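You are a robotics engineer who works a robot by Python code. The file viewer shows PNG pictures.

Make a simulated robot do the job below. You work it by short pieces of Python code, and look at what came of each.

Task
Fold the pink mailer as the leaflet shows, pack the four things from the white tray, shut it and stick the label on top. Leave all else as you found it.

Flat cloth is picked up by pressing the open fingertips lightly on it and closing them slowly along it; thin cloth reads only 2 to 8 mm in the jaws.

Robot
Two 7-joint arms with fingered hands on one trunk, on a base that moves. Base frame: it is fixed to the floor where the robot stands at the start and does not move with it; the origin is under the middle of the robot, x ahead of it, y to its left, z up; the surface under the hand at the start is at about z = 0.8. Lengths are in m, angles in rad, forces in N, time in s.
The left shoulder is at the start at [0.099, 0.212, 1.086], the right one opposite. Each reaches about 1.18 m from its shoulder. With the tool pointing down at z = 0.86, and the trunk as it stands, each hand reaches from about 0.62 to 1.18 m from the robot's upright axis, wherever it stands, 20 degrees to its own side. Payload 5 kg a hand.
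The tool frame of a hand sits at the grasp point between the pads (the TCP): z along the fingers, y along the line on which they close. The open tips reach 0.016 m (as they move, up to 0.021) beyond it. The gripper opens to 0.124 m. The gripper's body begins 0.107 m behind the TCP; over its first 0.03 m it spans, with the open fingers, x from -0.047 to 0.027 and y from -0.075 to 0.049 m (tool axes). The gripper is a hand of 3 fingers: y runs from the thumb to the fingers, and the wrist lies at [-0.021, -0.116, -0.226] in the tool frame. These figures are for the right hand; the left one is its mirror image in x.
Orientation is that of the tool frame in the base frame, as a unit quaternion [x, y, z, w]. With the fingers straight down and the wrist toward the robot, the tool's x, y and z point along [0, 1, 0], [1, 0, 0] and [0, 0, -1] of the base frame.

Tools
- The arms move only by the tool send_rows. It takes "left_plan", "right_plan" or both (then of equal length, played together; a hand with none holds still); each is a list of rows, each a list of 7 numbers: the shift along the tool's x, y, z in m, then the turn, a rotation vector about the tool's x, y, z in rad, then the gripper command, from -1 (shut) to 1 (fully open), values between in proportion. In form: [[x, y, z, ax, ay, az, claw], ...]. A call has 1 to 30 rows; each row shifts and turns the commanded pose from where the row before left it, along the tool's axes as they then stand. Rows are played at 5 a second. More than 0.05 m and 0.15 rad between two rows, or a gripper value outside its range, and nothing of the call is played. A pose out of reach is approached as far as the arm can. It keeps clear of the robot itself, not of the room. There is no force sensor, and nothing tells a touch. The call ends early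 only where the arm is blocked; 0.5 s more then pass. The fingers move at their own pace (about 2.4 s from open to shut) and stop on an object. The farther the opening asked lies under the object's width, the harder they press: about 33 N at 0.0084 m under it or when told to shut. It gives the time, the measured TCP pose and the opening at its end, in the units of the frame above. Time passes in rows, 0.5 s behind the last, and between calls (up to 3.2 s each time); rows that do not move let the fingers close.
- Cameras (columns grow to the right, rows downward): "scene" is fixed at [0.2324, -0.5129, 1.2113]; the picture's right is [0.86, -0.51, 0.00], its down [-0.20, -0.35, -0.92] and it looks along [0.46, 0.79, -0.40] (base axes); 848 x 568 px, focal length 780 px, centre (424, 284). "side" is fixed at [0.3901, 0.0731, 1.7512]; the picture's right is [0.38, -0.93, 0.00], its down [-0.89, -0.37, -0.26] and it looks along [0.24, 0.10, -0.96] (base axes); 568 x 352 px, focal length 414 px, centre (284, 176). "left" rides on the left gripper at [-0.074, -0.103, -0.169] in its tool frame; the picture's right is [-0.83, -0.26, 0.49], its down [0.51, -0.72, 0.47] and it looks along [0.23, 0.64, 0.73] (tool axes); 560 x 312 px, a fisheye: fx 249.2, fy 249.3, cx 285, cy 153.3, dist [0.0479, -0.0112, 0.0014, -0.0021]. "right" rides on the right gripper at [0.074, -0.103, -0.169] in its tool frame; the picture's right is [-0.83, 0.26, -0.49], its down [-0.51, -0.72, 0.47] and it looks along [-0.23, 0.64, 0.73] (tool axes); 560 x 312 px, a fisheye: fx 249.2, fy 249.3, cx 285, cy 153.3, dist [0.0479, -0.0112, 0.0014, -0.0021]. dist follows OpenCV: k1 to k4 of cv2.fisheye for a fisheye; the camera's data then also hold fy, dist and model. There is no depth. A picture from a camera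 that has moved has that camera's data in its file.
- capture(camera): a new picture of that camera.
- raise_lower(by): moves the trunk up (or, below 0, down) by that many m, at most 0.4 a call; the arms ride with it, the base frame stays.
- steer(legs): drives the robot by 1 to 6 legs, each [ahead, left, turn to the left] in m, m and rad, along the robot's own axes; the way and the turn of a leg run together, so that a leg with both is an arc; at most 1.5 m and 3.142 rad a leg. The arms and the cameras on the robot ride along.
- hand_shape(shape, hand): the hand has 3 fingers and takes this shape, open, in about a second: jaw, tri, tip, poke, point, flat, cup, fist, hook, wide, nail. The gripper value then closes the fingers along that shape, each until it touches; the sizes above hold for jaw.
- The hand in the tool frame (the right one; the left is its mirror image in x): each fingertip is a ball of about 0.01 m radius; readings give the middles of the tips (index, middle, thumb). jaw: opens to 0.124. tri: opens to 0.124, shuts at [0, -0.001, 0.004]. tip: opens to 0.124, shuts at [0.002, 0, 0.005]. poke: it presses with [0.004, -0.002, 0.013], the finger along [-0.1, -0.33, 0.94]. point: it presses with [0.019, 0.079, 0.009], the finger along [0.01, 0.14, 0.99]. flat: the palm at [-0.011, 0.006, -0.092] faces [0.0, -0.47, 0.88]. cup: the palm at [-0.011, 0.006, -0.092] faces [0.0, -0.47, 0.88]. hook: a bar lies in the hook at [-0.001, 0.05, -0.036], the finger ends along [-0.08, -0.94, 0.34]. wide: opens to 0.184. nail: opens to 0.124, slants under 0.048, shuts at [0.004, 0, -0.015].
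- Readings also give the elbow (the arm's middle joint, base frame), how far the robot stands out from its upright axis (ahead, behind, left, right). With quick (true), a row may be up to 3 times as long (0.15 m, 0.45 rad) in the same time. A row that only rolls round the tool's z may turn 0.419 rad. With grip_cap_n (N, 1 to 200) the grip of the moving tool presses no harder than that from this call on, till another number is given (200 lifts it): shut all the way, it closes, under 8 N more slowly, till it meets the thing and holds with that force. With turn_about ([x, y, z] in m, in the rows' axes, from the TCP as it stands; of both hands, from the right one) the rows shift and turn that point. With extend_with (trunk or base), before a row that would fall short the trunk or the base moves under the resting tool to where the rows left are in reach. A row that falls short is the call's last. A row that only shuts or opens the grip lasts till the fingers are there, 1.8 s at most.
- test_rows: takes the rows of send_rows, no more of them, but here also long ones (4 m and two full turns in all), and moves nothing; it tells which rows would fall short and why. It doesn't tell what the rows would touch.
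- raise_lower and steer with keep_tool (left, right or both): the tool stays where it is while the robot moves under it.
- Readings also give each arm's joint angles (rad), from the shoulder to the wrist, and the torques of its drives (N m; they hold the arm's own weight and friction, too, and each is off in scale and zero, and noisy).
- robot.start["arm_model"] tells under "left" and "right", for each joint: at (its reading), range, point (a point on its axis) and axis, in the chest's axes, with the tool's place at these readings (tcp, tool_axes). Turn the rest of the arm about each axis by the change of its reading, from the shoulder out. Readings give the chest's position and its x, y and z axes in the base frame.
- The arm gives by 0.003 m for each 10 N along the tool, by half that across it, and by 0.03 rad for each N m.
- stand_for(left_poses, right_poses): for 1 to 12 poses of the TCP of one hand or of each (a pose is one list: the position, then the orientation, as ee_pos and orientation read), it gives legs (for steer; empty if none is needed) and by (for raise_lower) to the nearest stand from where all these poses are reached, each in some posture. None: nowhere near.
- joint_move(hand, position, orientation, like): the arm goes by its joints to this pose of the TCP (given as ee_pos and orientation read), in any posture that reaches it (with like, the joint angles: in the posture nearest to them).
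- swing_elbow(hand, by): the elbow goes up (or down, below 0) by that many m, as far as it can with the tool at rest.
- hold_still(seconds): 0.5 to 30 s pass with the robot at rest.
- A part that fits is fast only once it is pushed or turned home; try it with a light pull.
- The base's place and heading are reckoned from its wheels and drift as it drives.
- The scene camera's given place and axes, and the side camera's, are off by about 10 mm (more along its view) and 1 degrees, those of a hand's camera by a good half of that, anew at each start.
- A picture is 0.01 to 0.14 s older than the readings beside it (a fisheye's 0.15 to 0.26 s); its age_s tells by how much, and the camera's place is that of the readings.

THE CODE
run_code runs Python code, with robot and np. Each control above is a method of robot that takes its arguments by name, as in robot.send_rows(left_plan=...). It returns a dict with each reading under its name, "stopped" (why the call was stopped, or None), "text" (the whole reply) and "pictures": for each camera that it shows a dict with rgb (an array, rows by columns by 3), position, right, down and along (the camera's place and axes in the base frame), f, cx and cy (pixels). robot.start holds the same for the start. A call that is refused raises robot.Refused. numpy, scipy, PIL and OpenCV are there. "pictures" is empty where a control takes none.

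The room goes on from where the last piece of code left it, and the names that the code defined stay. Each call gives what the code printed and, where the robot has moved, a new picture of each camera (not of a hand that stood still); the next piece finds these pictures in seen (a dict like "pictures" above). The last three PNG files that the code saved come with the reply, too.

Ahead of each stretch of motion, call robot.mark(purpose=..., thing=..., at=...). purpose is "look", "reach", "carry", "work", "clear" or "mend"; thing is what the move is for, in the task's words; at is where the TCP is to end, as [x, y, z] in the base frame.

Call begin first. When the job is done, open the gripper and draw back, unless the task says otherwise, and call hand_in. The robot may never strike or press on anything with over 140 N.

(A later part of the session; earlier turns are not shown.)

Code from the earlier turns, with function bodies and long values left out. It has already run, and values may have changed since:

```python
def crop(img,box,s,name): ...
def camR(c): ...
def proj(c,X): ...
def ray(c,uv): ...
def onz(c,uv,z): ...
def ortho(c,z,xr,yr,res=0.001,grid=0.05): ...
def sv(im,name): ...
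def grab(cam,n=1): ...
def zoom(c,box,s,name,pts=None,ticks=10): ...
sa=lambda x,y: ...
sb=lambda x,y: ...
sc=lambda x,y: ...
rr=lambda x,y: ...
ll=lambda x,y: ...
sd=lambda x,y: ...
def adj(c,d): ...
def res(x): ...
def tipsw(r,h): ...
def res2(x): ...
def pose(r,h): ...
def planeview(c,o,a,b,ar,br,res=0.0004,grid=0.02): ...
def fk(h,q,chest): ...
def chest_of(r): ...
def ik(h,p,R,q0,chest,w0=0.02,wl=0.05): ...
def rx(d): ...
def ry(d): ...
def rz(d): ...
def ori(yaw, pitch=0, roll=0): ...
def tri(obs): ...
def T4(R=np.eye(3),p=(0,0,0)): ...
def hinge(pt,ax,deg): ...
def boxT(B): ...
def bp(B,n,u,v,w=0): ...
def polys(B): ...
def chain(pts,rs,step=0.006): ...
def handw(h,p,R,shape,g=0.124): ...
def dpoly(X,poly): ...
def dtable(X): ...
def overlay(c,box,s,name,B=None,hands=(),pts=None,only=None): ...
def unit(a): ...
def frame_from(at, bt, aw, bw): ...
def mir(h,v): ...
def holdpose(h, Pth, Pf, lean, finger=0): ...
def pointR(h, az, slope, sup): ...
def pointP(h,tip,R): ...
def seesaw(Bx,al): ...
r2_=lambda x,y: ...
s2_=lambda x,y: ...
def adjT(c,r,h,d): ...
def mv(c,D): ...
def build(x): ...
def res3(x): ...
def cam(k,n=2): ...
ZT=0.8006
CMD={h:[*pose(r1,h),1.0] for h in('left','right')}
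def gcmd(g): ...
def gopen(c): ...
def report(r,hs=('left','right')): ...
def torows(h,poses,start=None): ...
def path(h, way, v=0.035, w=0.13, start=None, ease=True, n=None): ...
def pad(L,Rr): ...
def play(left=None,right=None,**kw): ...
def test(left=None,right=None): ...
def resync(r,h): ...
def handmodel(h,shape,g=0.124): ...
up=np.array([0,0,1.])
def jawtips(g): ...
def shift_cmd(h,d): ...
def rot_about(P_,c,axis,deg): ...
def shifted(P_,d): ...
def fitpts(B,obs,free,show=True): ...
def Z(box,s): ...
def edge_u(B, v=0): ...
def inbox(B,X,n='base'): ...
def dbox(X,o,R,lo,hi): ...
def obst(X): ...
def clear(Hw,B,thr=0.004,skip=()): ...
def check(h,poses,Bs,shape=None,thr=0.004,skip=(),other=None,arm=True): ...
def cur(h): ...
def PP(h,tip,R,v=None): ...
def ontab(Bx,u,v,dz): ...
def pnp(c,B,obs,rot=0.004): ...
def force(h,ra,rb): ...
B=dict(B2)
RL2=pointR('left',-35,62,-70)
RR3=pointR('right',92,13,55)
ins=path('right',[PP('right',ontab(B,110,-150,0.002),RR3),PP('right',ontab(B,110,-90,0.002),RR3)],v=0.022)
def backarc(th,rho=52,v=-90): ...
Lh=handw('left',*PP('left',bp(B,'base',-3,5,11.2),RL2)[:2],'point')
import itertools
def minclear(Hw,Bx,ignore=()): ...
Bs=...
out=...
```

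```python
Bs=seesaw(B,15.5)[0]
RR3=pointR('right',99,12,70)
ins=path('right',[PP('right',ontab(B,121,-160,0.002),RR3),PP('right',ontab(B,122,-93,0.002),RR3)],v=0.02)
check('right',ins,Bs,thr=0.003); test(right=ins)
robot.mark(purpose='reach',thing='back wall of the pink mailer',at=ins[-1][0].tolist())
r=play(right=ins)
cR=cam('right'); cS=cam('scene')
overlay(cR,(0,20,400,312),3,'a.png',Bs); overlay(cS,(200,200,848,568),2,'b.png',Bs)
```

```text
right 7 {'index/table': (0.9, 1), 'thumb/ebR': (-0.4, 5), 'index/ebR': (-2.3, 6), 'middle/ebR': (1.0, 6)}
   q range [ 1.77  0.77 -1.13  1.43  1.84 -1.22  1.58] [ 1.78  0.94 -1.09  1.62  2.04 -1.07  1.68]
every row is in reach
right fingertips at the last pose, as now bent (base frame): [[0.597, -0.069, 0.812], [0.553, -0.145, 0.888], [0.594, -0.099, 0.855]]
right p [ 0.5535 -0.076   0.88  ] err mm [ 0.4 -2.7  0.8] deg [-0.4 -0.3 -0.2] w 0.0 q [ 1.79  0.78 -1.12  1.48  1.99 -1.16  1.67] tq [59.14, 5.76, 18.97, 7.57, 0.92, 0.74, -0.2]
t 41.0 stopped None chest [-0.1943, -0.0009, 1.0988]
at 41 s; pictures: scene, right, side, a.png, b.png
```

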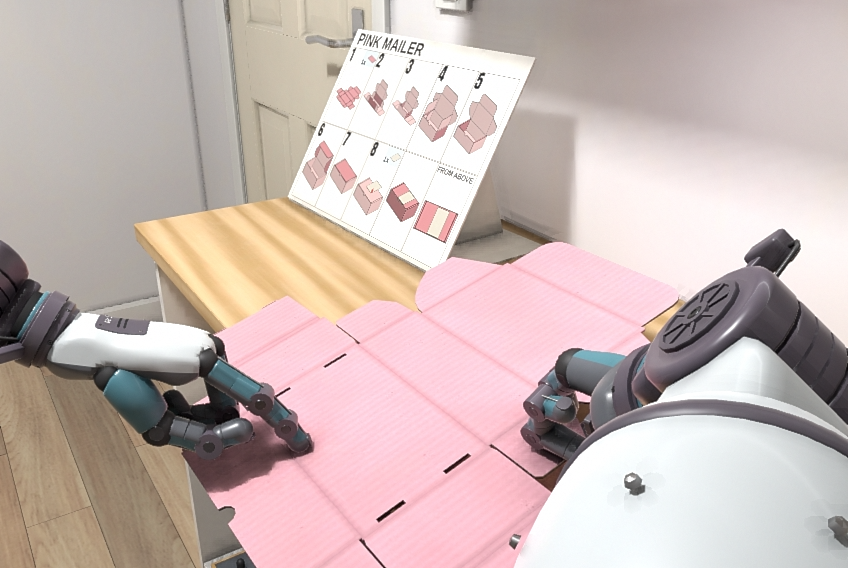

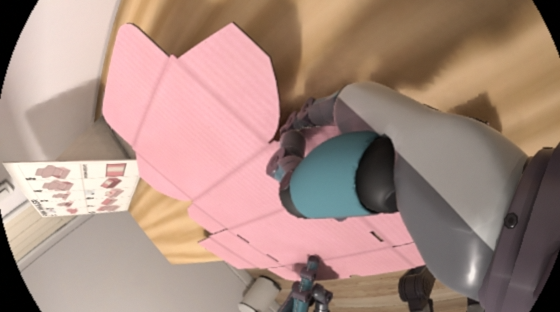

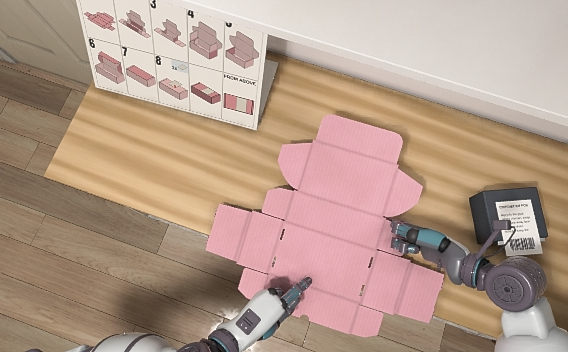

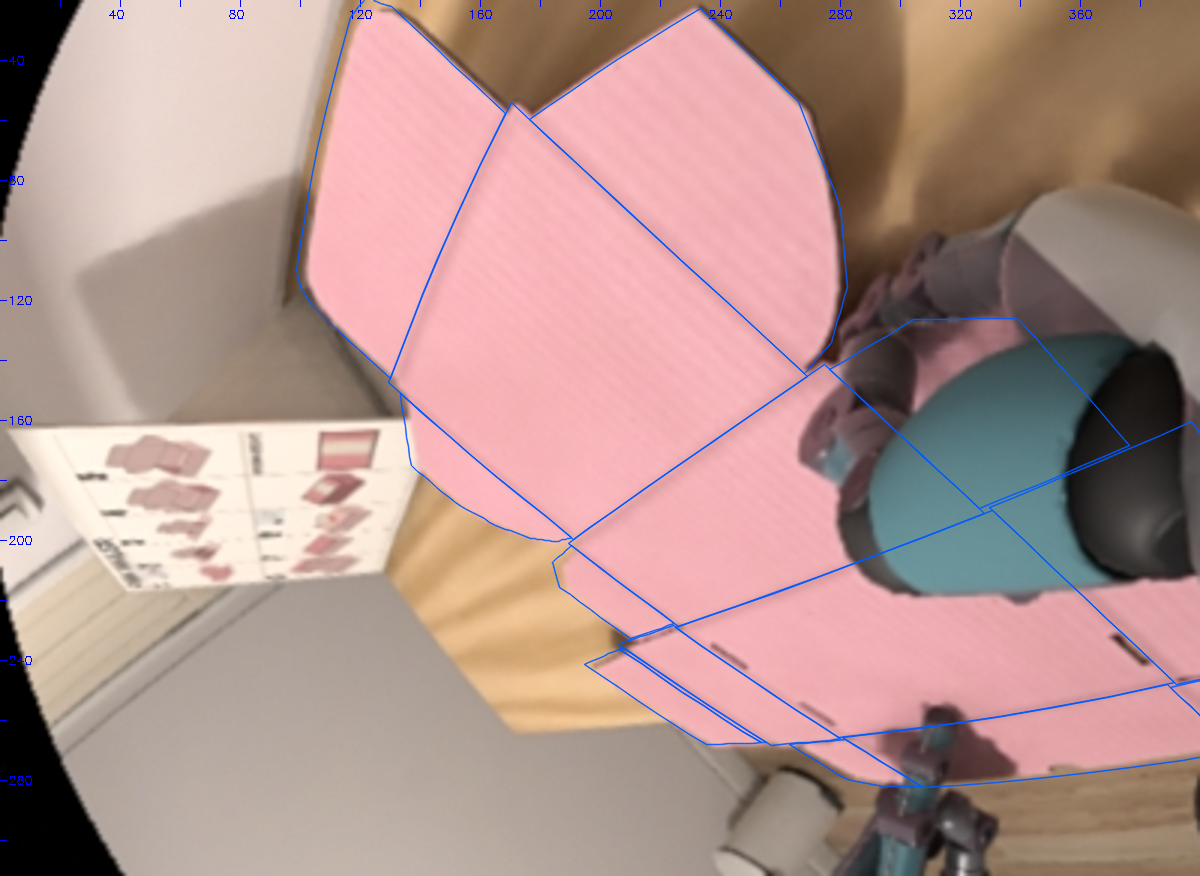

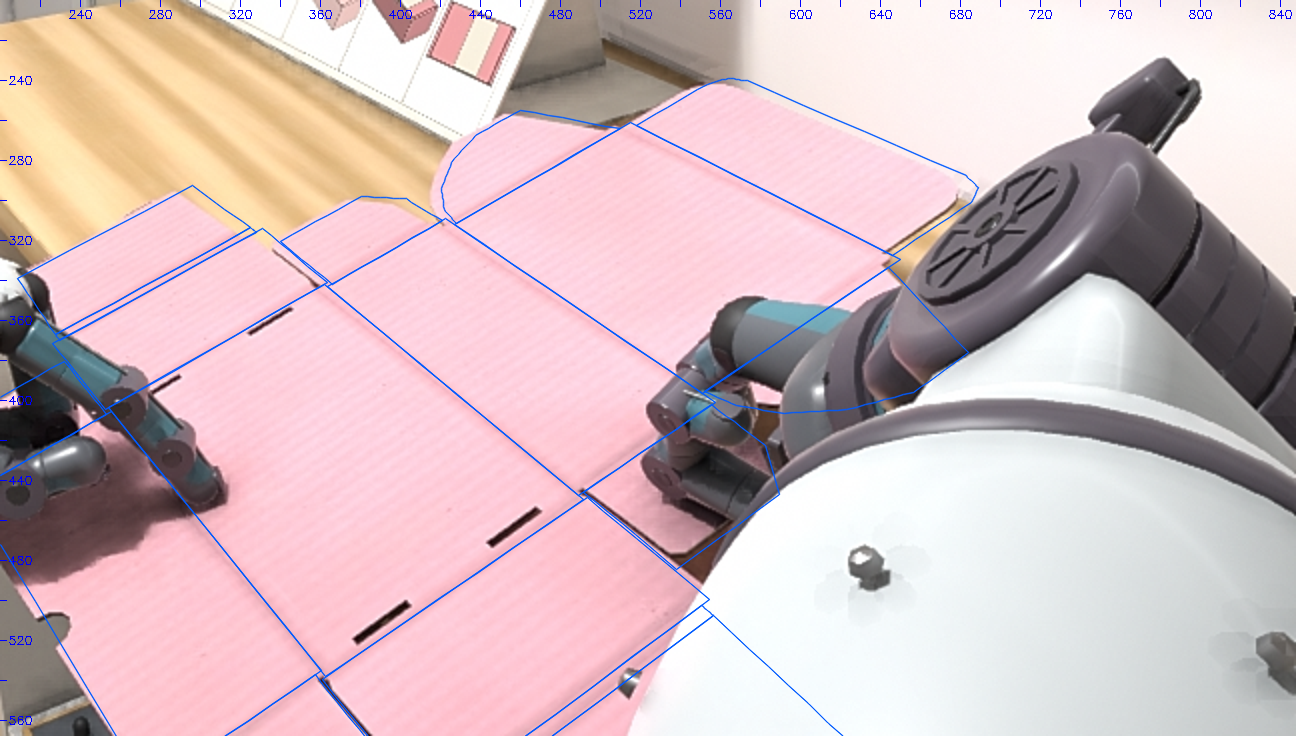

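```python
B['y']+=0.002
Bs=seesaw(B,15)[0]
def backarc(th,rho=58,v=-92):
    az=np.interp(th,[20,60,90,115,130],[99,100,100,95,92]); sl=np.interp(th,[20,60,90,115],[10,7,11,17]); sup=np.interp(th,[20,45,60,75,90,105,115],[66,52,42,28,13,-4,-15])
    return PP('right',bp(dict(B,back=th),'back',61.3+rho,v,-11.2),pointR('right',az,sl,sup))
L1=path('left',[PP('left',bp(Bs,'base',-50,14,12),RL2,0.006),PP('left',bp(Bs,'base',21,-18,12),RL2,0.022)])
L2=path('left',[PP('left',bp(B,'base',22,-18,8.2),RL2)],n=4,start=L1[-1],ease=False)
R2=path('right',[backarc(30)],n=4,ease=False)
check('left',L1,Bs); test(left=L1+L2,right=[tuple(CMD['right'])]*len(L1)+R2)
robot.mark(purpose='work',thing='back wall of the pink mailer',at=R2[-1][0].tolist())
r=play(left=L1+L2,right=[tuple(CMD['right'])]*len(L1)+R2)
cR=cam('right'); cS=cam('scene'); Bx=dict(B,back=30)
overlay(cR,(0,0,400,312),3,'a.png',Bx); overlay(cS,(200,100,848,568),2,'b.png',Bx)
```

```text
left 6 {'index/base': (-2.5, 0), 'index/front': (1.1, 0), 'index/table': (3.8, 2)}
   q range [ 1.02  0.6  -0.66  2.25  0.36 -1.32  0.78] [ 1.18  0.71 -0.63  2.41  0.4  -1.3   0.82]
every row is in reach
left fingertips at the last pose, as now bent (base frame): [[0.494, 0.003, 0.808], [0.407, 0.07, 0.842], [0.448, 0.016, 0.828]]
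right fingertips at the last pose, as now bent (base frame): [[0.593, -0.066, 0.821], [0.54, -0.149, 0.882], [0.584, -0.1, 0.86]]
left p [0.4279 0.0379 0.7865] err mm [-0.1 -0.6  4.1] deg [-0.7 -1.1 -0.2] w 0.0001 q [ 1.15  0.6  -0.66  2.24  0.38 -1.27  0.77] tq [21.88, 9.89, 13.58, 5.93, -0.76, 0.13, -0.07]
right p [ 0.5408 -0.0793  0.8793] err mm [ 2.1 -2.5  0.2] deg [-0.3  0.  -0.1] w 0.0 q [ 1.72  0.82 -1.08  1.54  2.01 -1.05  1.52] tq [58.16, 7.38, 20.92, 9.57, 1.47, 0.64, -0.48]
t 43.5 stopped None chest [-0.1925, 0.0001, 1.0971]
at 44 s; pictures: scene, right, left, side, a.png, b.png
```

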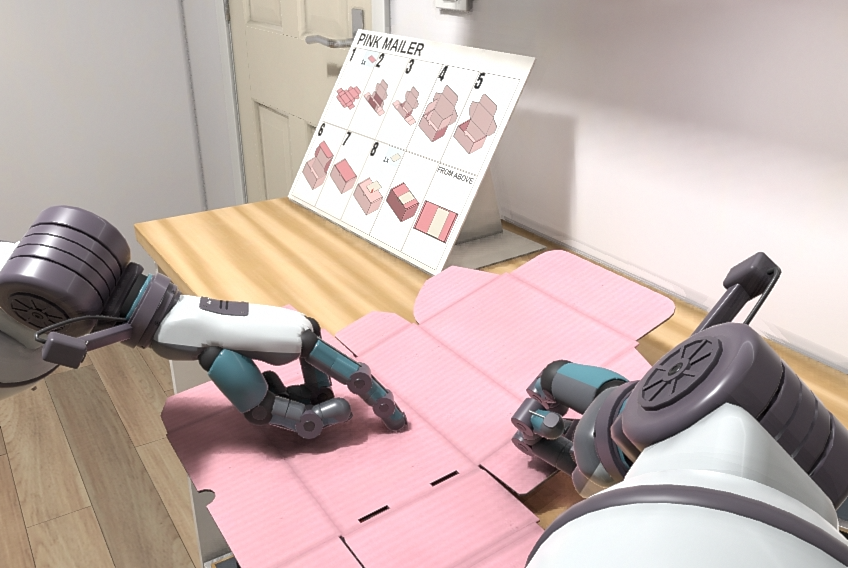

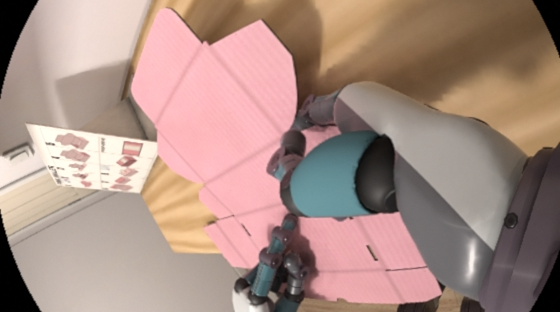

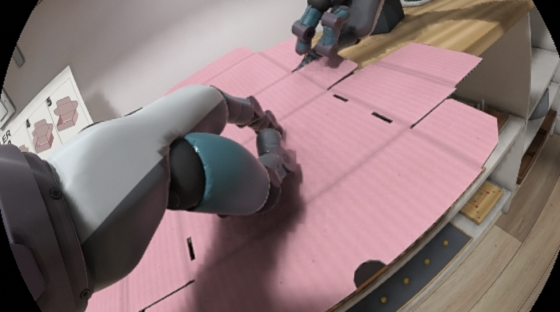

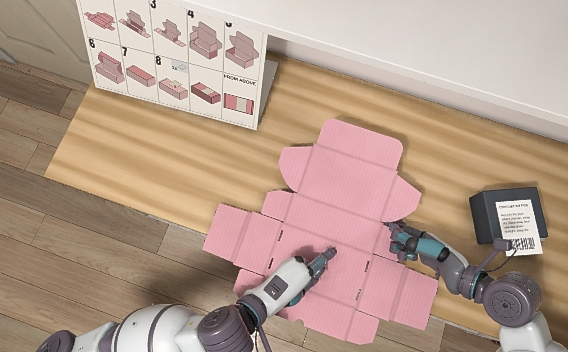

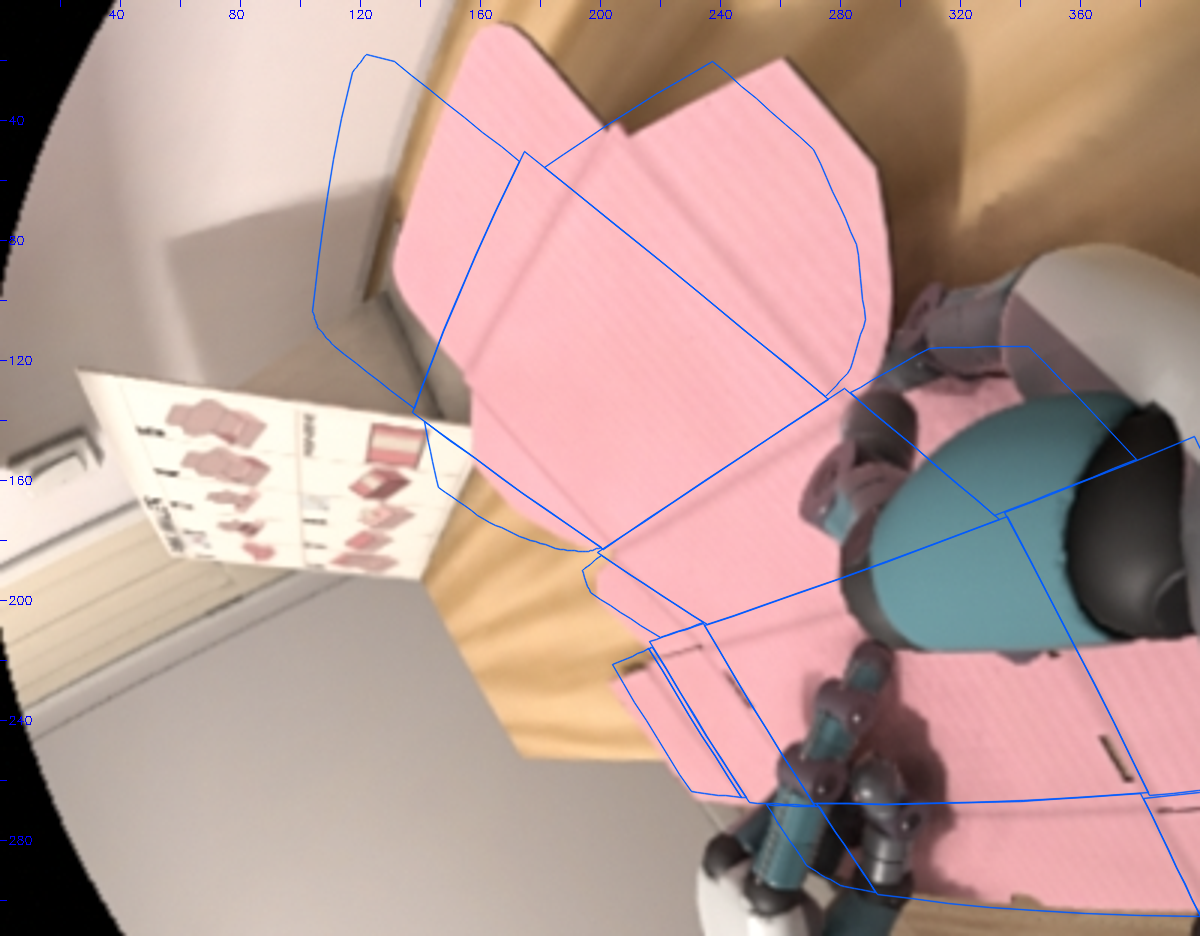

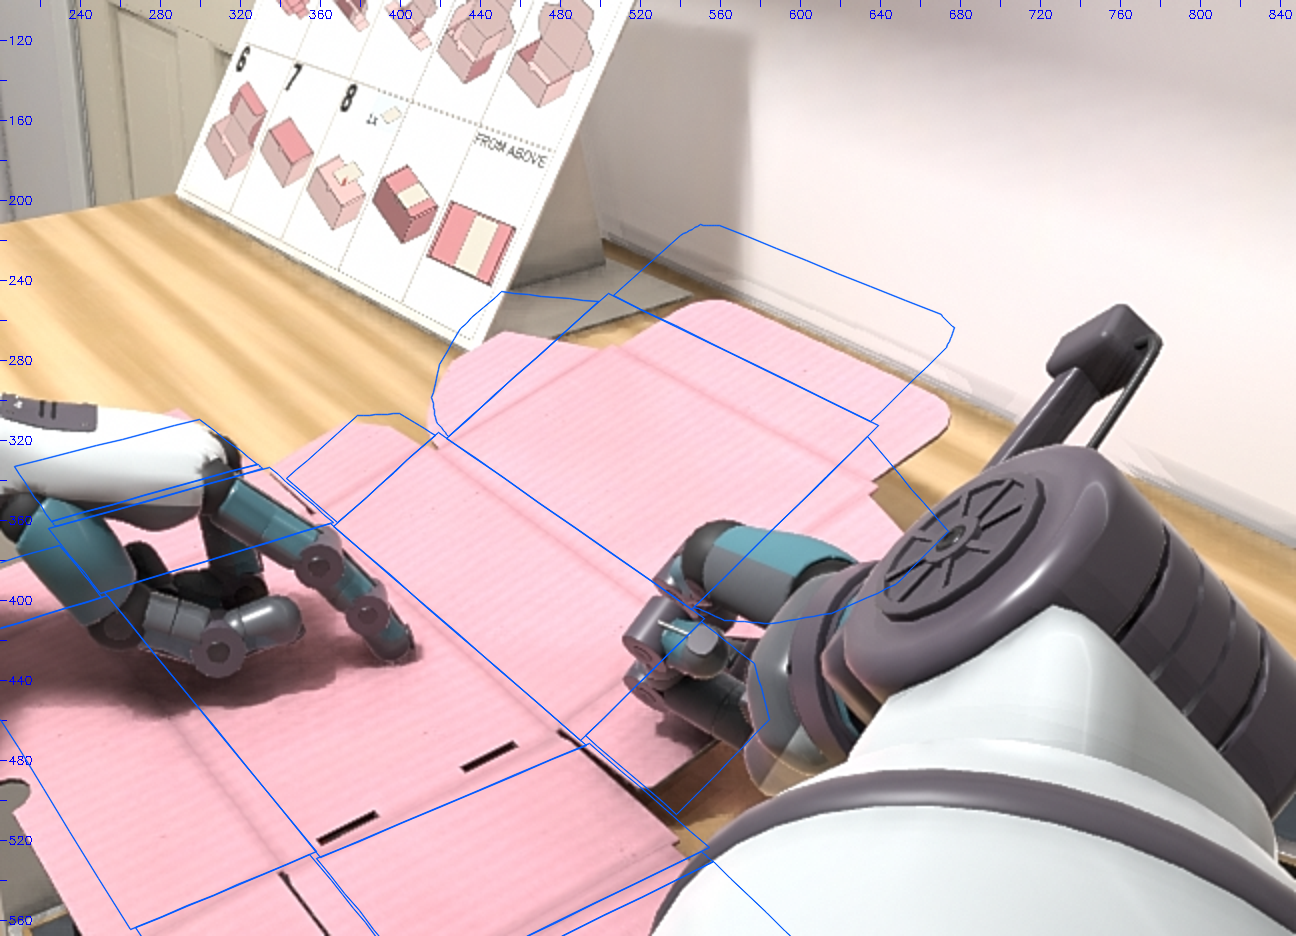

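```python
zs=Z((200,100),2); zr=Z((0,0),3); cD=cam('side'); cL=cam('left')
obs=[(cS,'base',(32.3,-102),zs(490,757)),(cS,'base',(-32.3,-102),zs(348,828)),(cS,'flL',(224,160.5),zs(505,331)),(cS,'lid',(253.5,96.7),zs(613,343)),(cS,'lid',(136,96.7),zs(437,446)),(cS,'lid',(253.5,-96.7),zs(878,488)),(cS,'front',(-125,0),zs(24,783)),
(cR,'base',(-32.3,-102),zr(1116,759)),(cR,'flR',(224,-160.5),zr(782,58)),(cR,'lid',(253.5,-96.7),zr(617,121)),(cR,'base',(32.3,102),zr(739,688)),(cR,'inL',(55.5,258.5),zr(607,682))]
Bs=fitpts(Bs,obs,['x','y','z','yaw','rx','ry','back','lid'])
print(r['left_fingertips'],r['right_fingertips']); print(inbox(Bs,tipsw(r,'left')[0]),inbox(Bs,tipsw(r,'right')[0],'back'),edge_u(Bs))
overlay(cD,(180,80,480,352),4,'a.png',Bs); overlay(cL,(160,0,520,312),3.5,'b.png',Bs,pts=tipsw(r,'right'))
```

```text
{'x': 0.4594, 'y': 0.0213, 'z': 0.8046, 'yaw': 2.2, 'rx': 0.3, 'ry': -5.3, 'back': 13.5, 'lid': -3.8} res [0.6 0.5 0.2 1.4 0.8 0.5 1.  0.9 1.1 3.  1.4 0.8]
[[-0.0206, 0.0782, 0.0], [0.0143, -0.0088, -0.0681], [-0.0235, 0.0365, -0.0327]] [[0.0192, 0.0799, -0.0006], [-0.014, -0.0081, -0.0703], [0.023, 0.038, -0.032]]
[ 34.1638 -21.822    8.2314] [132.3865 -95.9681 -14.3865] -20.41196191919547
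at 44 s; pictures: a.png, b.png
```

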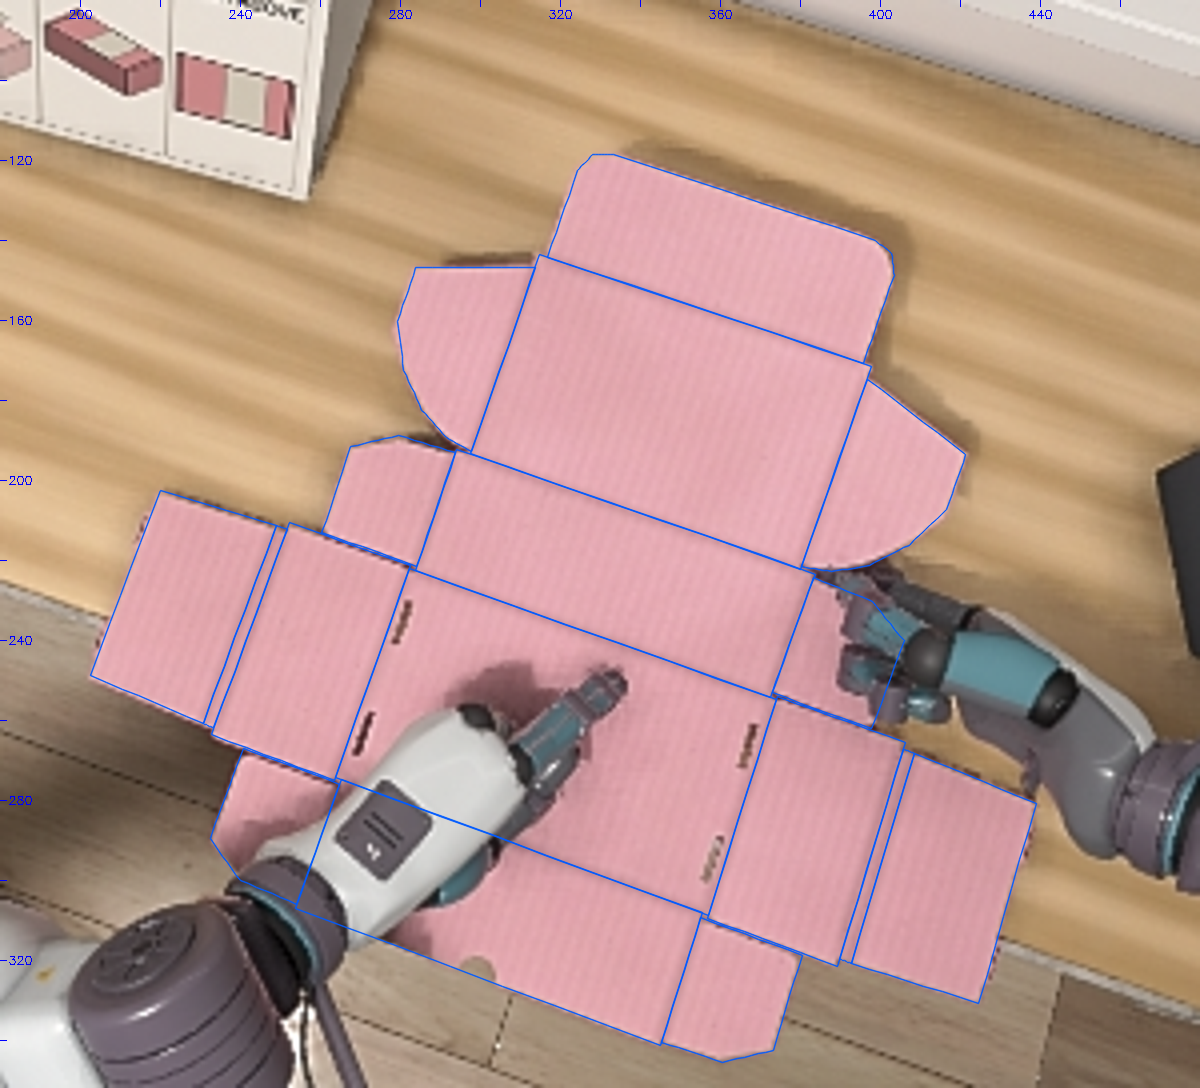

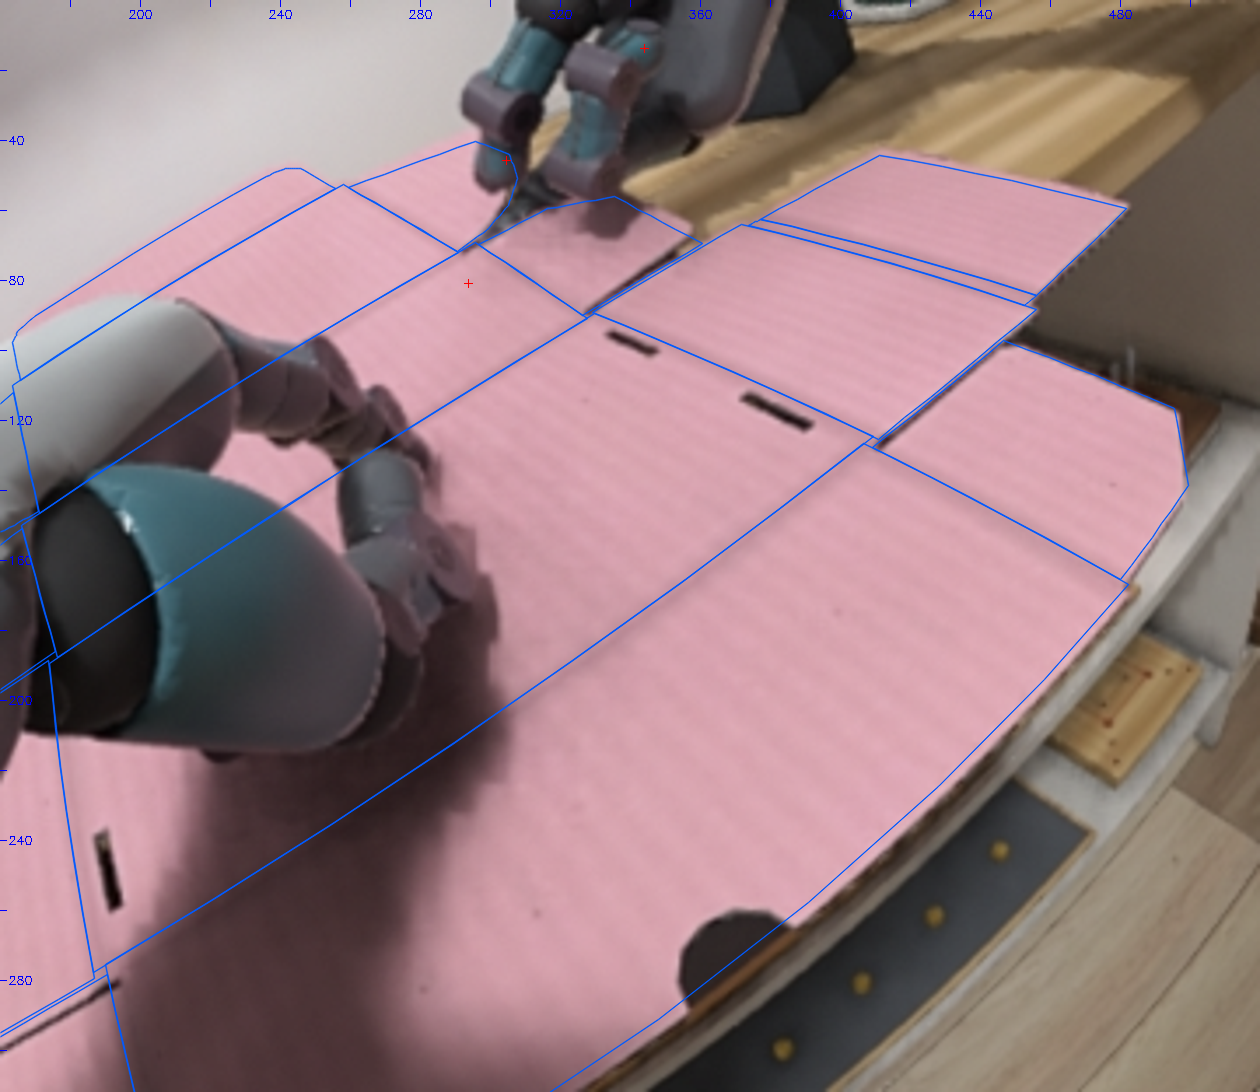

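```python
B=dict(x=0.4597,y=0.0213,yaw=2.2)
def backarc(th,rho=60,v=-92,off=-9.5):
    az=np.interp(th,[20,60,90,115,130],[99,100,100,95,92]); sl=np.interp(th,[20,60,90,115],[10,7,11,17]); sup=np.interp(th,[20,45,60,75,90,105,115],[66,52,42,28,13,-4,-15])
    return PP('right',bp(dict(B,back=th),'back',61.3+rho,v,off),pointR('right',az,sl,sup))
L=path('left',[shifted(CMD['left'],-up*0.003)],n=2,ease=False)
R2=[backarc(32,65),backarc(36,62)]+[backarc(t) for t in np.linspace(42,72,6)]
print(np.abs(np.array(torows('right',R2))).max(0)); test(left=L,right=R2)
robot.mark(purpose='work',thing='back wall of the pink mailer',at=R2[-1][0].tolist())
r=play(left=L,right=R2)
cR=cam('right'); cS=cam('scene'); cD=cam('side'); Bx=dict(B,back=72)
print(r['left_fingertips'][0],r['right_fingertips'][0])
overlay(cD,(180,80,480,352),4,'a.png',Bx); overlay(cS,(200,100,848,568),2,'b.png',Bx)
```

```text
[0.0078 0.0095 0.002  0.0097 0.0252 0.0948 1.    ]
every row is in reach
left fingertips at the last pose, as now bent (base frame): [[0.495, 0.002, 0.807], [0.407, 0.07, 0.839], [0.448, 0.016, 0.825]]
right fingertips at the last pose, as now bent (base frame): [[0.555, -0.068, 0.855], [0.487, -0.159, 0.879], [0.531, -0.105, 0.883]]
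left p [0.4288 0.038  0.782 ] err mm [ 0.8 -0.5  2.6] deg [-0.5 -0.8  0.1] w 0.0001 q [ 1.14  0.6  -0.66  2.23  0.37 -1.27  0.77] tq [23.51, 7.98, 13.37, 7.41, -0.52, 0.6, -0.06]
right p [ 0.4805 -0.0901  0.8798] err mm [ 1.7 -2.7 -0.2] deg [-0.3  0.1 -0.6] w 0.1191 q [ 1.5   0.93 -0.92  1.76  2.02 -0.78  1.05] tq [49.42, 12.2, 19.96, 10.29, 1.21, 0.55, -0.46]
t 45.7 stopped None chest [-0.1922, 0.0002, 1.0969]
[-0.0194, 0.0789, -0.0003] [0.0178, 0.0771, 0.0001]
at 46 s; pictures: scene, right, left, side, a.png, b.png
```

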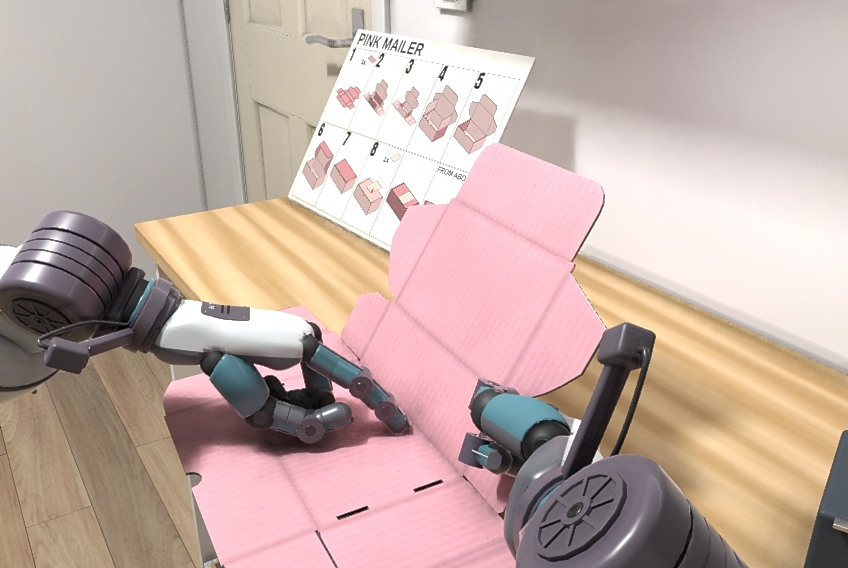

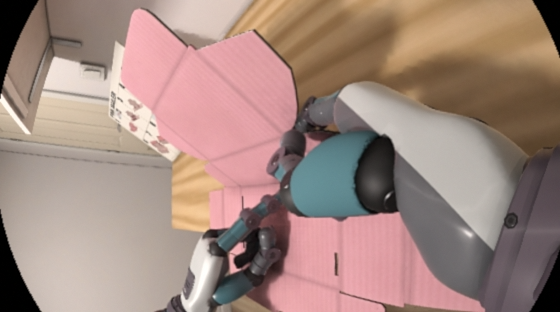

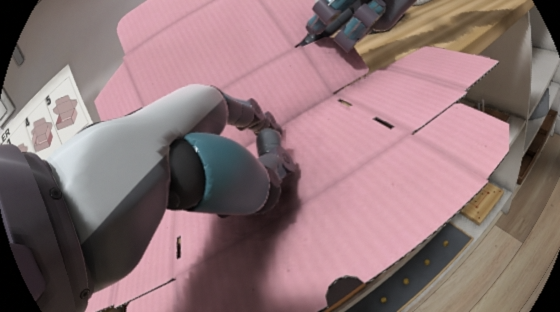

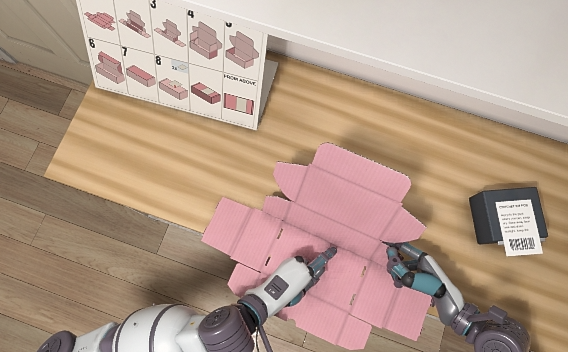

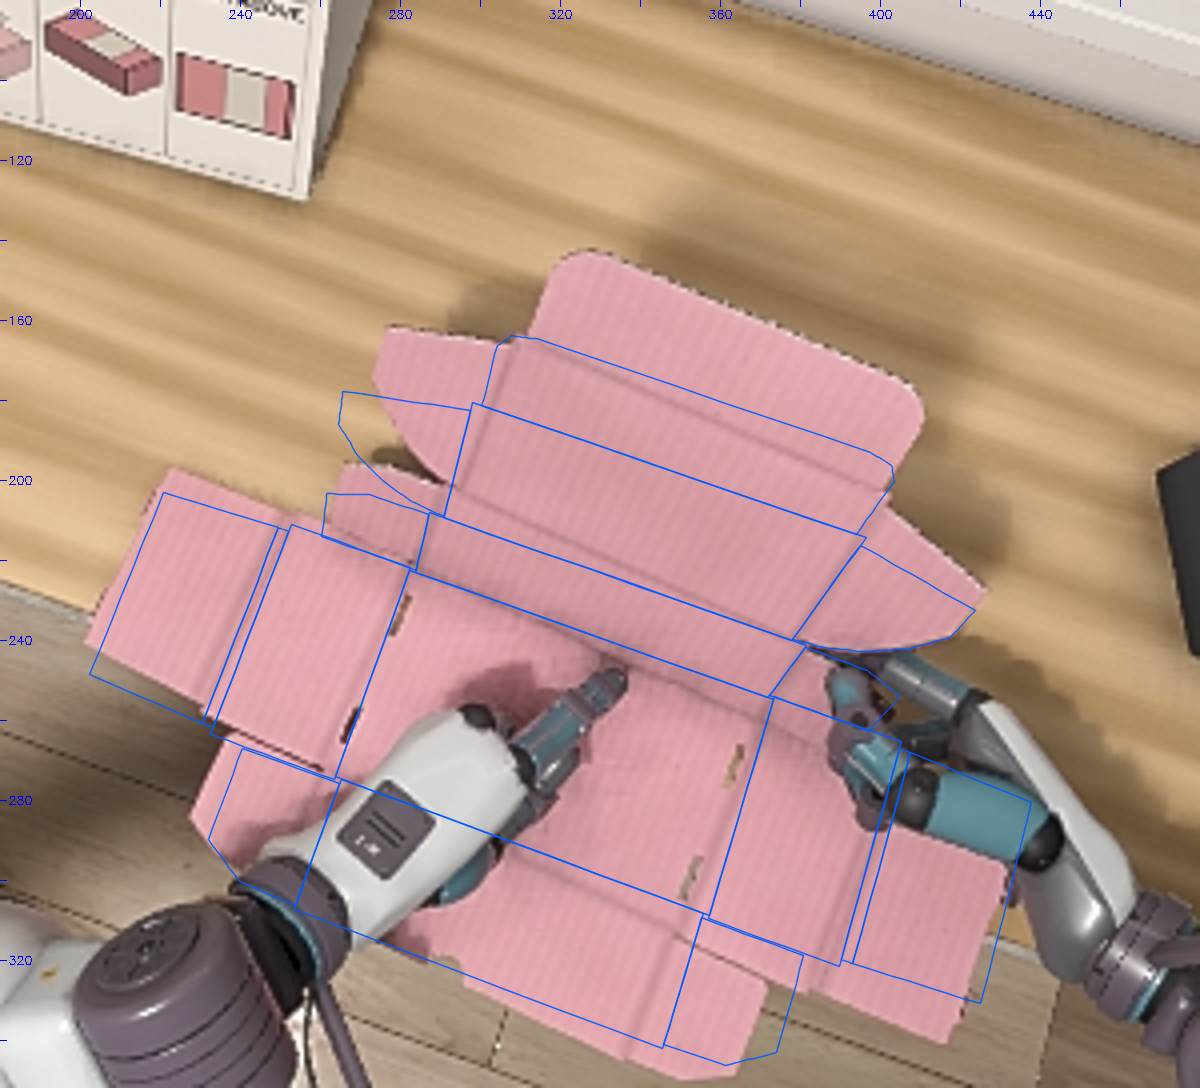

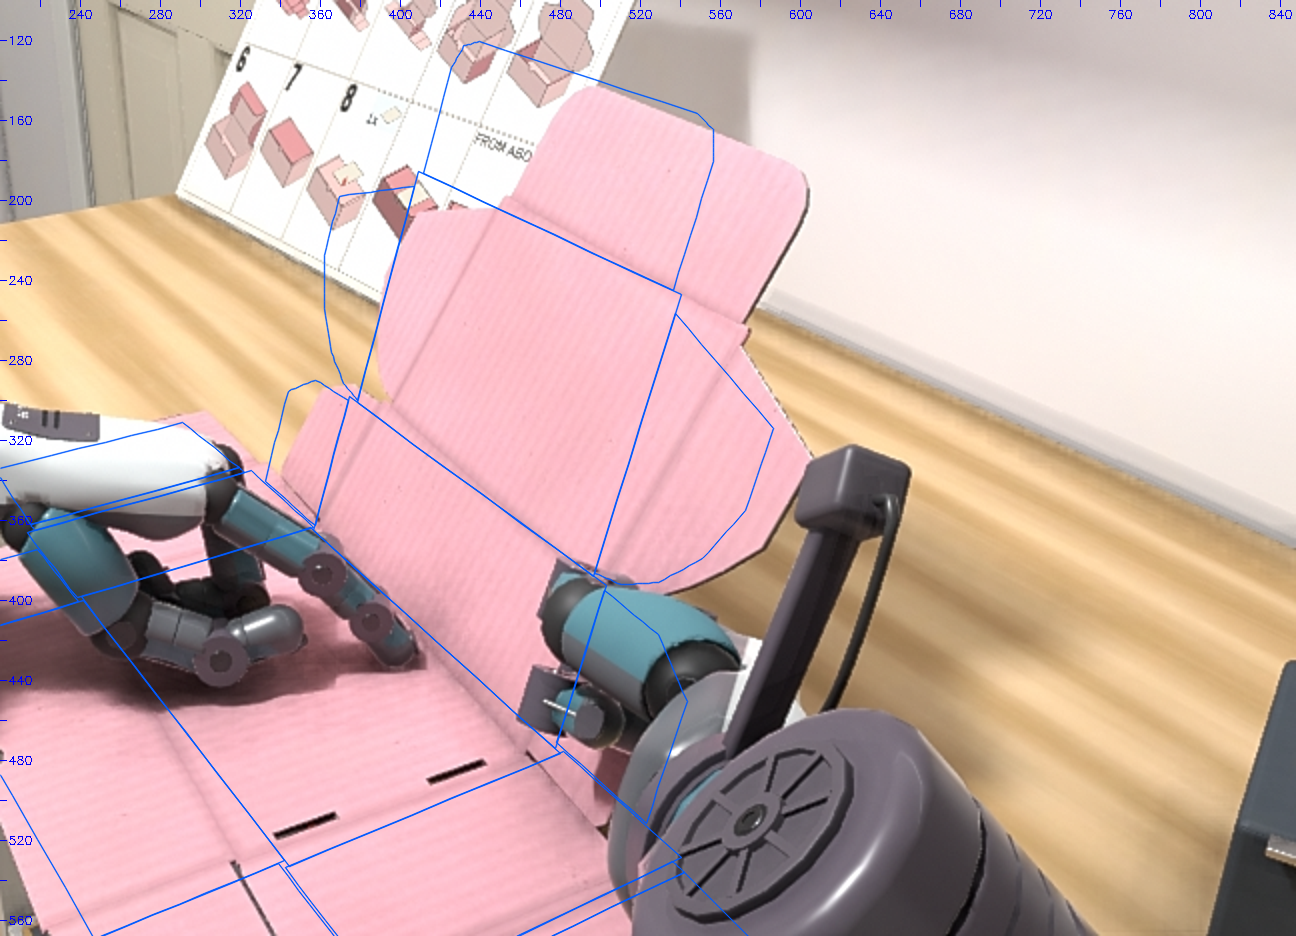

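```python
zs=Z((200,100),2); z=Z((180,80),4)
obs=[(cS,'base',(32.3,-102),zs(456,772)),(cS,'base',(-32.3,-102),zs(305,826)),(cS,'flL',(224,160.5),zs(413,210)),(cS,'lid',(253.5,96.7),zs(505,196)),(cS,'lid',(136,96.7),zs(391,401)),(cS,'lid',(253.5,-96.7),zs(749,329)),
(cD,'inL',(55.5,258.5),z(169,466)),(cD,'inL',(-55.5,258.5),z(86,641)),(cD,'inR',(-55.5,-258.5),z(946,1044)),(cD,'flR',(224,-160.5),z(987,589)),(cD,'flL',(224,160.5),z(386,326)),(cD,'base',(32.3,-102),z(735,765))]
Bs=fitpts(dict(B,back=55,z=ZT+0.001),obs,['x','y','z','yaw','rx','ry','back','lid'])
print(inbox(Bs,tipsw(r,'left')[0]),inbox(Bs,tipsw(r,'right')[0],'back'),[edge_u(Bs,v) for v in(108,0,-108)])
B=dict(x=Bs['x'],y=Bs['y'],yaw=Bs['yaw'])
for th in(90,105,115,125): print(th,clear(handw('left',*pose(r,'left'),'point'),dict(B,back=th),0.003))
```

```text
{'x': 0.4536, 'y': 0.027, 'z': 0.8032, 'yaw': -2.4, 'rx': 0.4, 'ry': -0.8, 'back': 58.2, 'lid': -1.9} res [0.5 0.4 2.  1.1 0.6 0.8 0.5 0.9 0.3 0.8 0.  0.6]
[ 43.055  -23.2127   7.474 ] [126.7359 -93.2014  -9.7621] [np.float64(-24.15181677282232), np.float64(-14.86877632463049), np.float64(-5.585735876438657)]
90 {'index/table': -0.5, 'index/base': -2.5}
105 {'index/table': -0.5, 'index/base': -2.5}
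115 {'index/table': -0.5, 'index/base': -2.5, 'index/back': 2.4}
125 {'index/table': -0.5, 'index/base': -2.5, 'index/back': -6.3, 'index/lid': -4.9, 'middle/lid': 0.4, 'palm/lid': -0.4}
at 46 s; pictures: none, as the robot has not moved
```

```python
L=path('left',[shifted(CMD['left'],-up*0.004)],n=2,ease=False)
R2=[tuple(CMD['right'])]+[backarc(t,rho,-93,-8) for t,rho in zip(np.linspace(64,114,9),[64,63,62,61,60,60,60,60,60])]
print(np.abs(np.array(torows('right',R2))).max(0)); check('right',R2[1:],[dict(B,back=t) for t in np.linspace(64,114,9)],thr=0.002,other=cur('left'))
robot.mark(purpose='work',thing='back wall of the pink mailer',at=R2[-1][0].tolist())
r=play(left=L,right=R2)
cR=cam('right'); cS=cam('scene'); cD=cam('side'); Bx=dict(B,back=112)
print(r['left_fingertips'][0],r['right_fingertips'][0])
overlay(cD,(180,120,480,352),4,'a.png',Bx); overlay(cS,(100,60,748,568),2,'b.png',Bx)
```

```text
[0.0097 0.0071 0.0031 0.024  0.045  0.1261 1.    ]
right 9 {'index/back': (-3.5, 0), 'index/lid': (0.2, 0), 'index/ebR': (-3.3, 0), 'index/flR': (1.0, 0)}
   q range [ 1.09  0.88 -0.94  1.76  2.03 -0.84  0.14] [ 1.54  0.96 -0.59  1.87  2.06 -0.63  1.18]
left p [0.4288 0.0375 0.78  ] err mm [ 0.8 -1.   4.6] deg [-0.8 -1.3 -0.2] w 0.1192 q [ 1.14  0.6  -0.66  2.23  0.36 -1.25  0.77] tq [20.44, 9.8, 11.42, 6.27, -0.3, -0.98, -0.14]
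right p [ 0.4273 -0.0957  0.8304] err mm [ 1.4 -0.9  2.5] deg [ 0.2 -0.3 -0.3] w 0.1191 q [ 1.11  0.89 -0.62  1.86  2.09 -0.61  0.12] tq [36.62, 19.3, 15.48, 11.72, 0.57, 0.13, -0.13]
t 48.2 stopped None chest [-0.1941, -0.0003, 1.0986]
[-0.019, 0.0778, -0.0004] [0.0187, 0.0769, 0.0009]
at 48 s; pictures: scene, right, left, side, a.png, b.png
```

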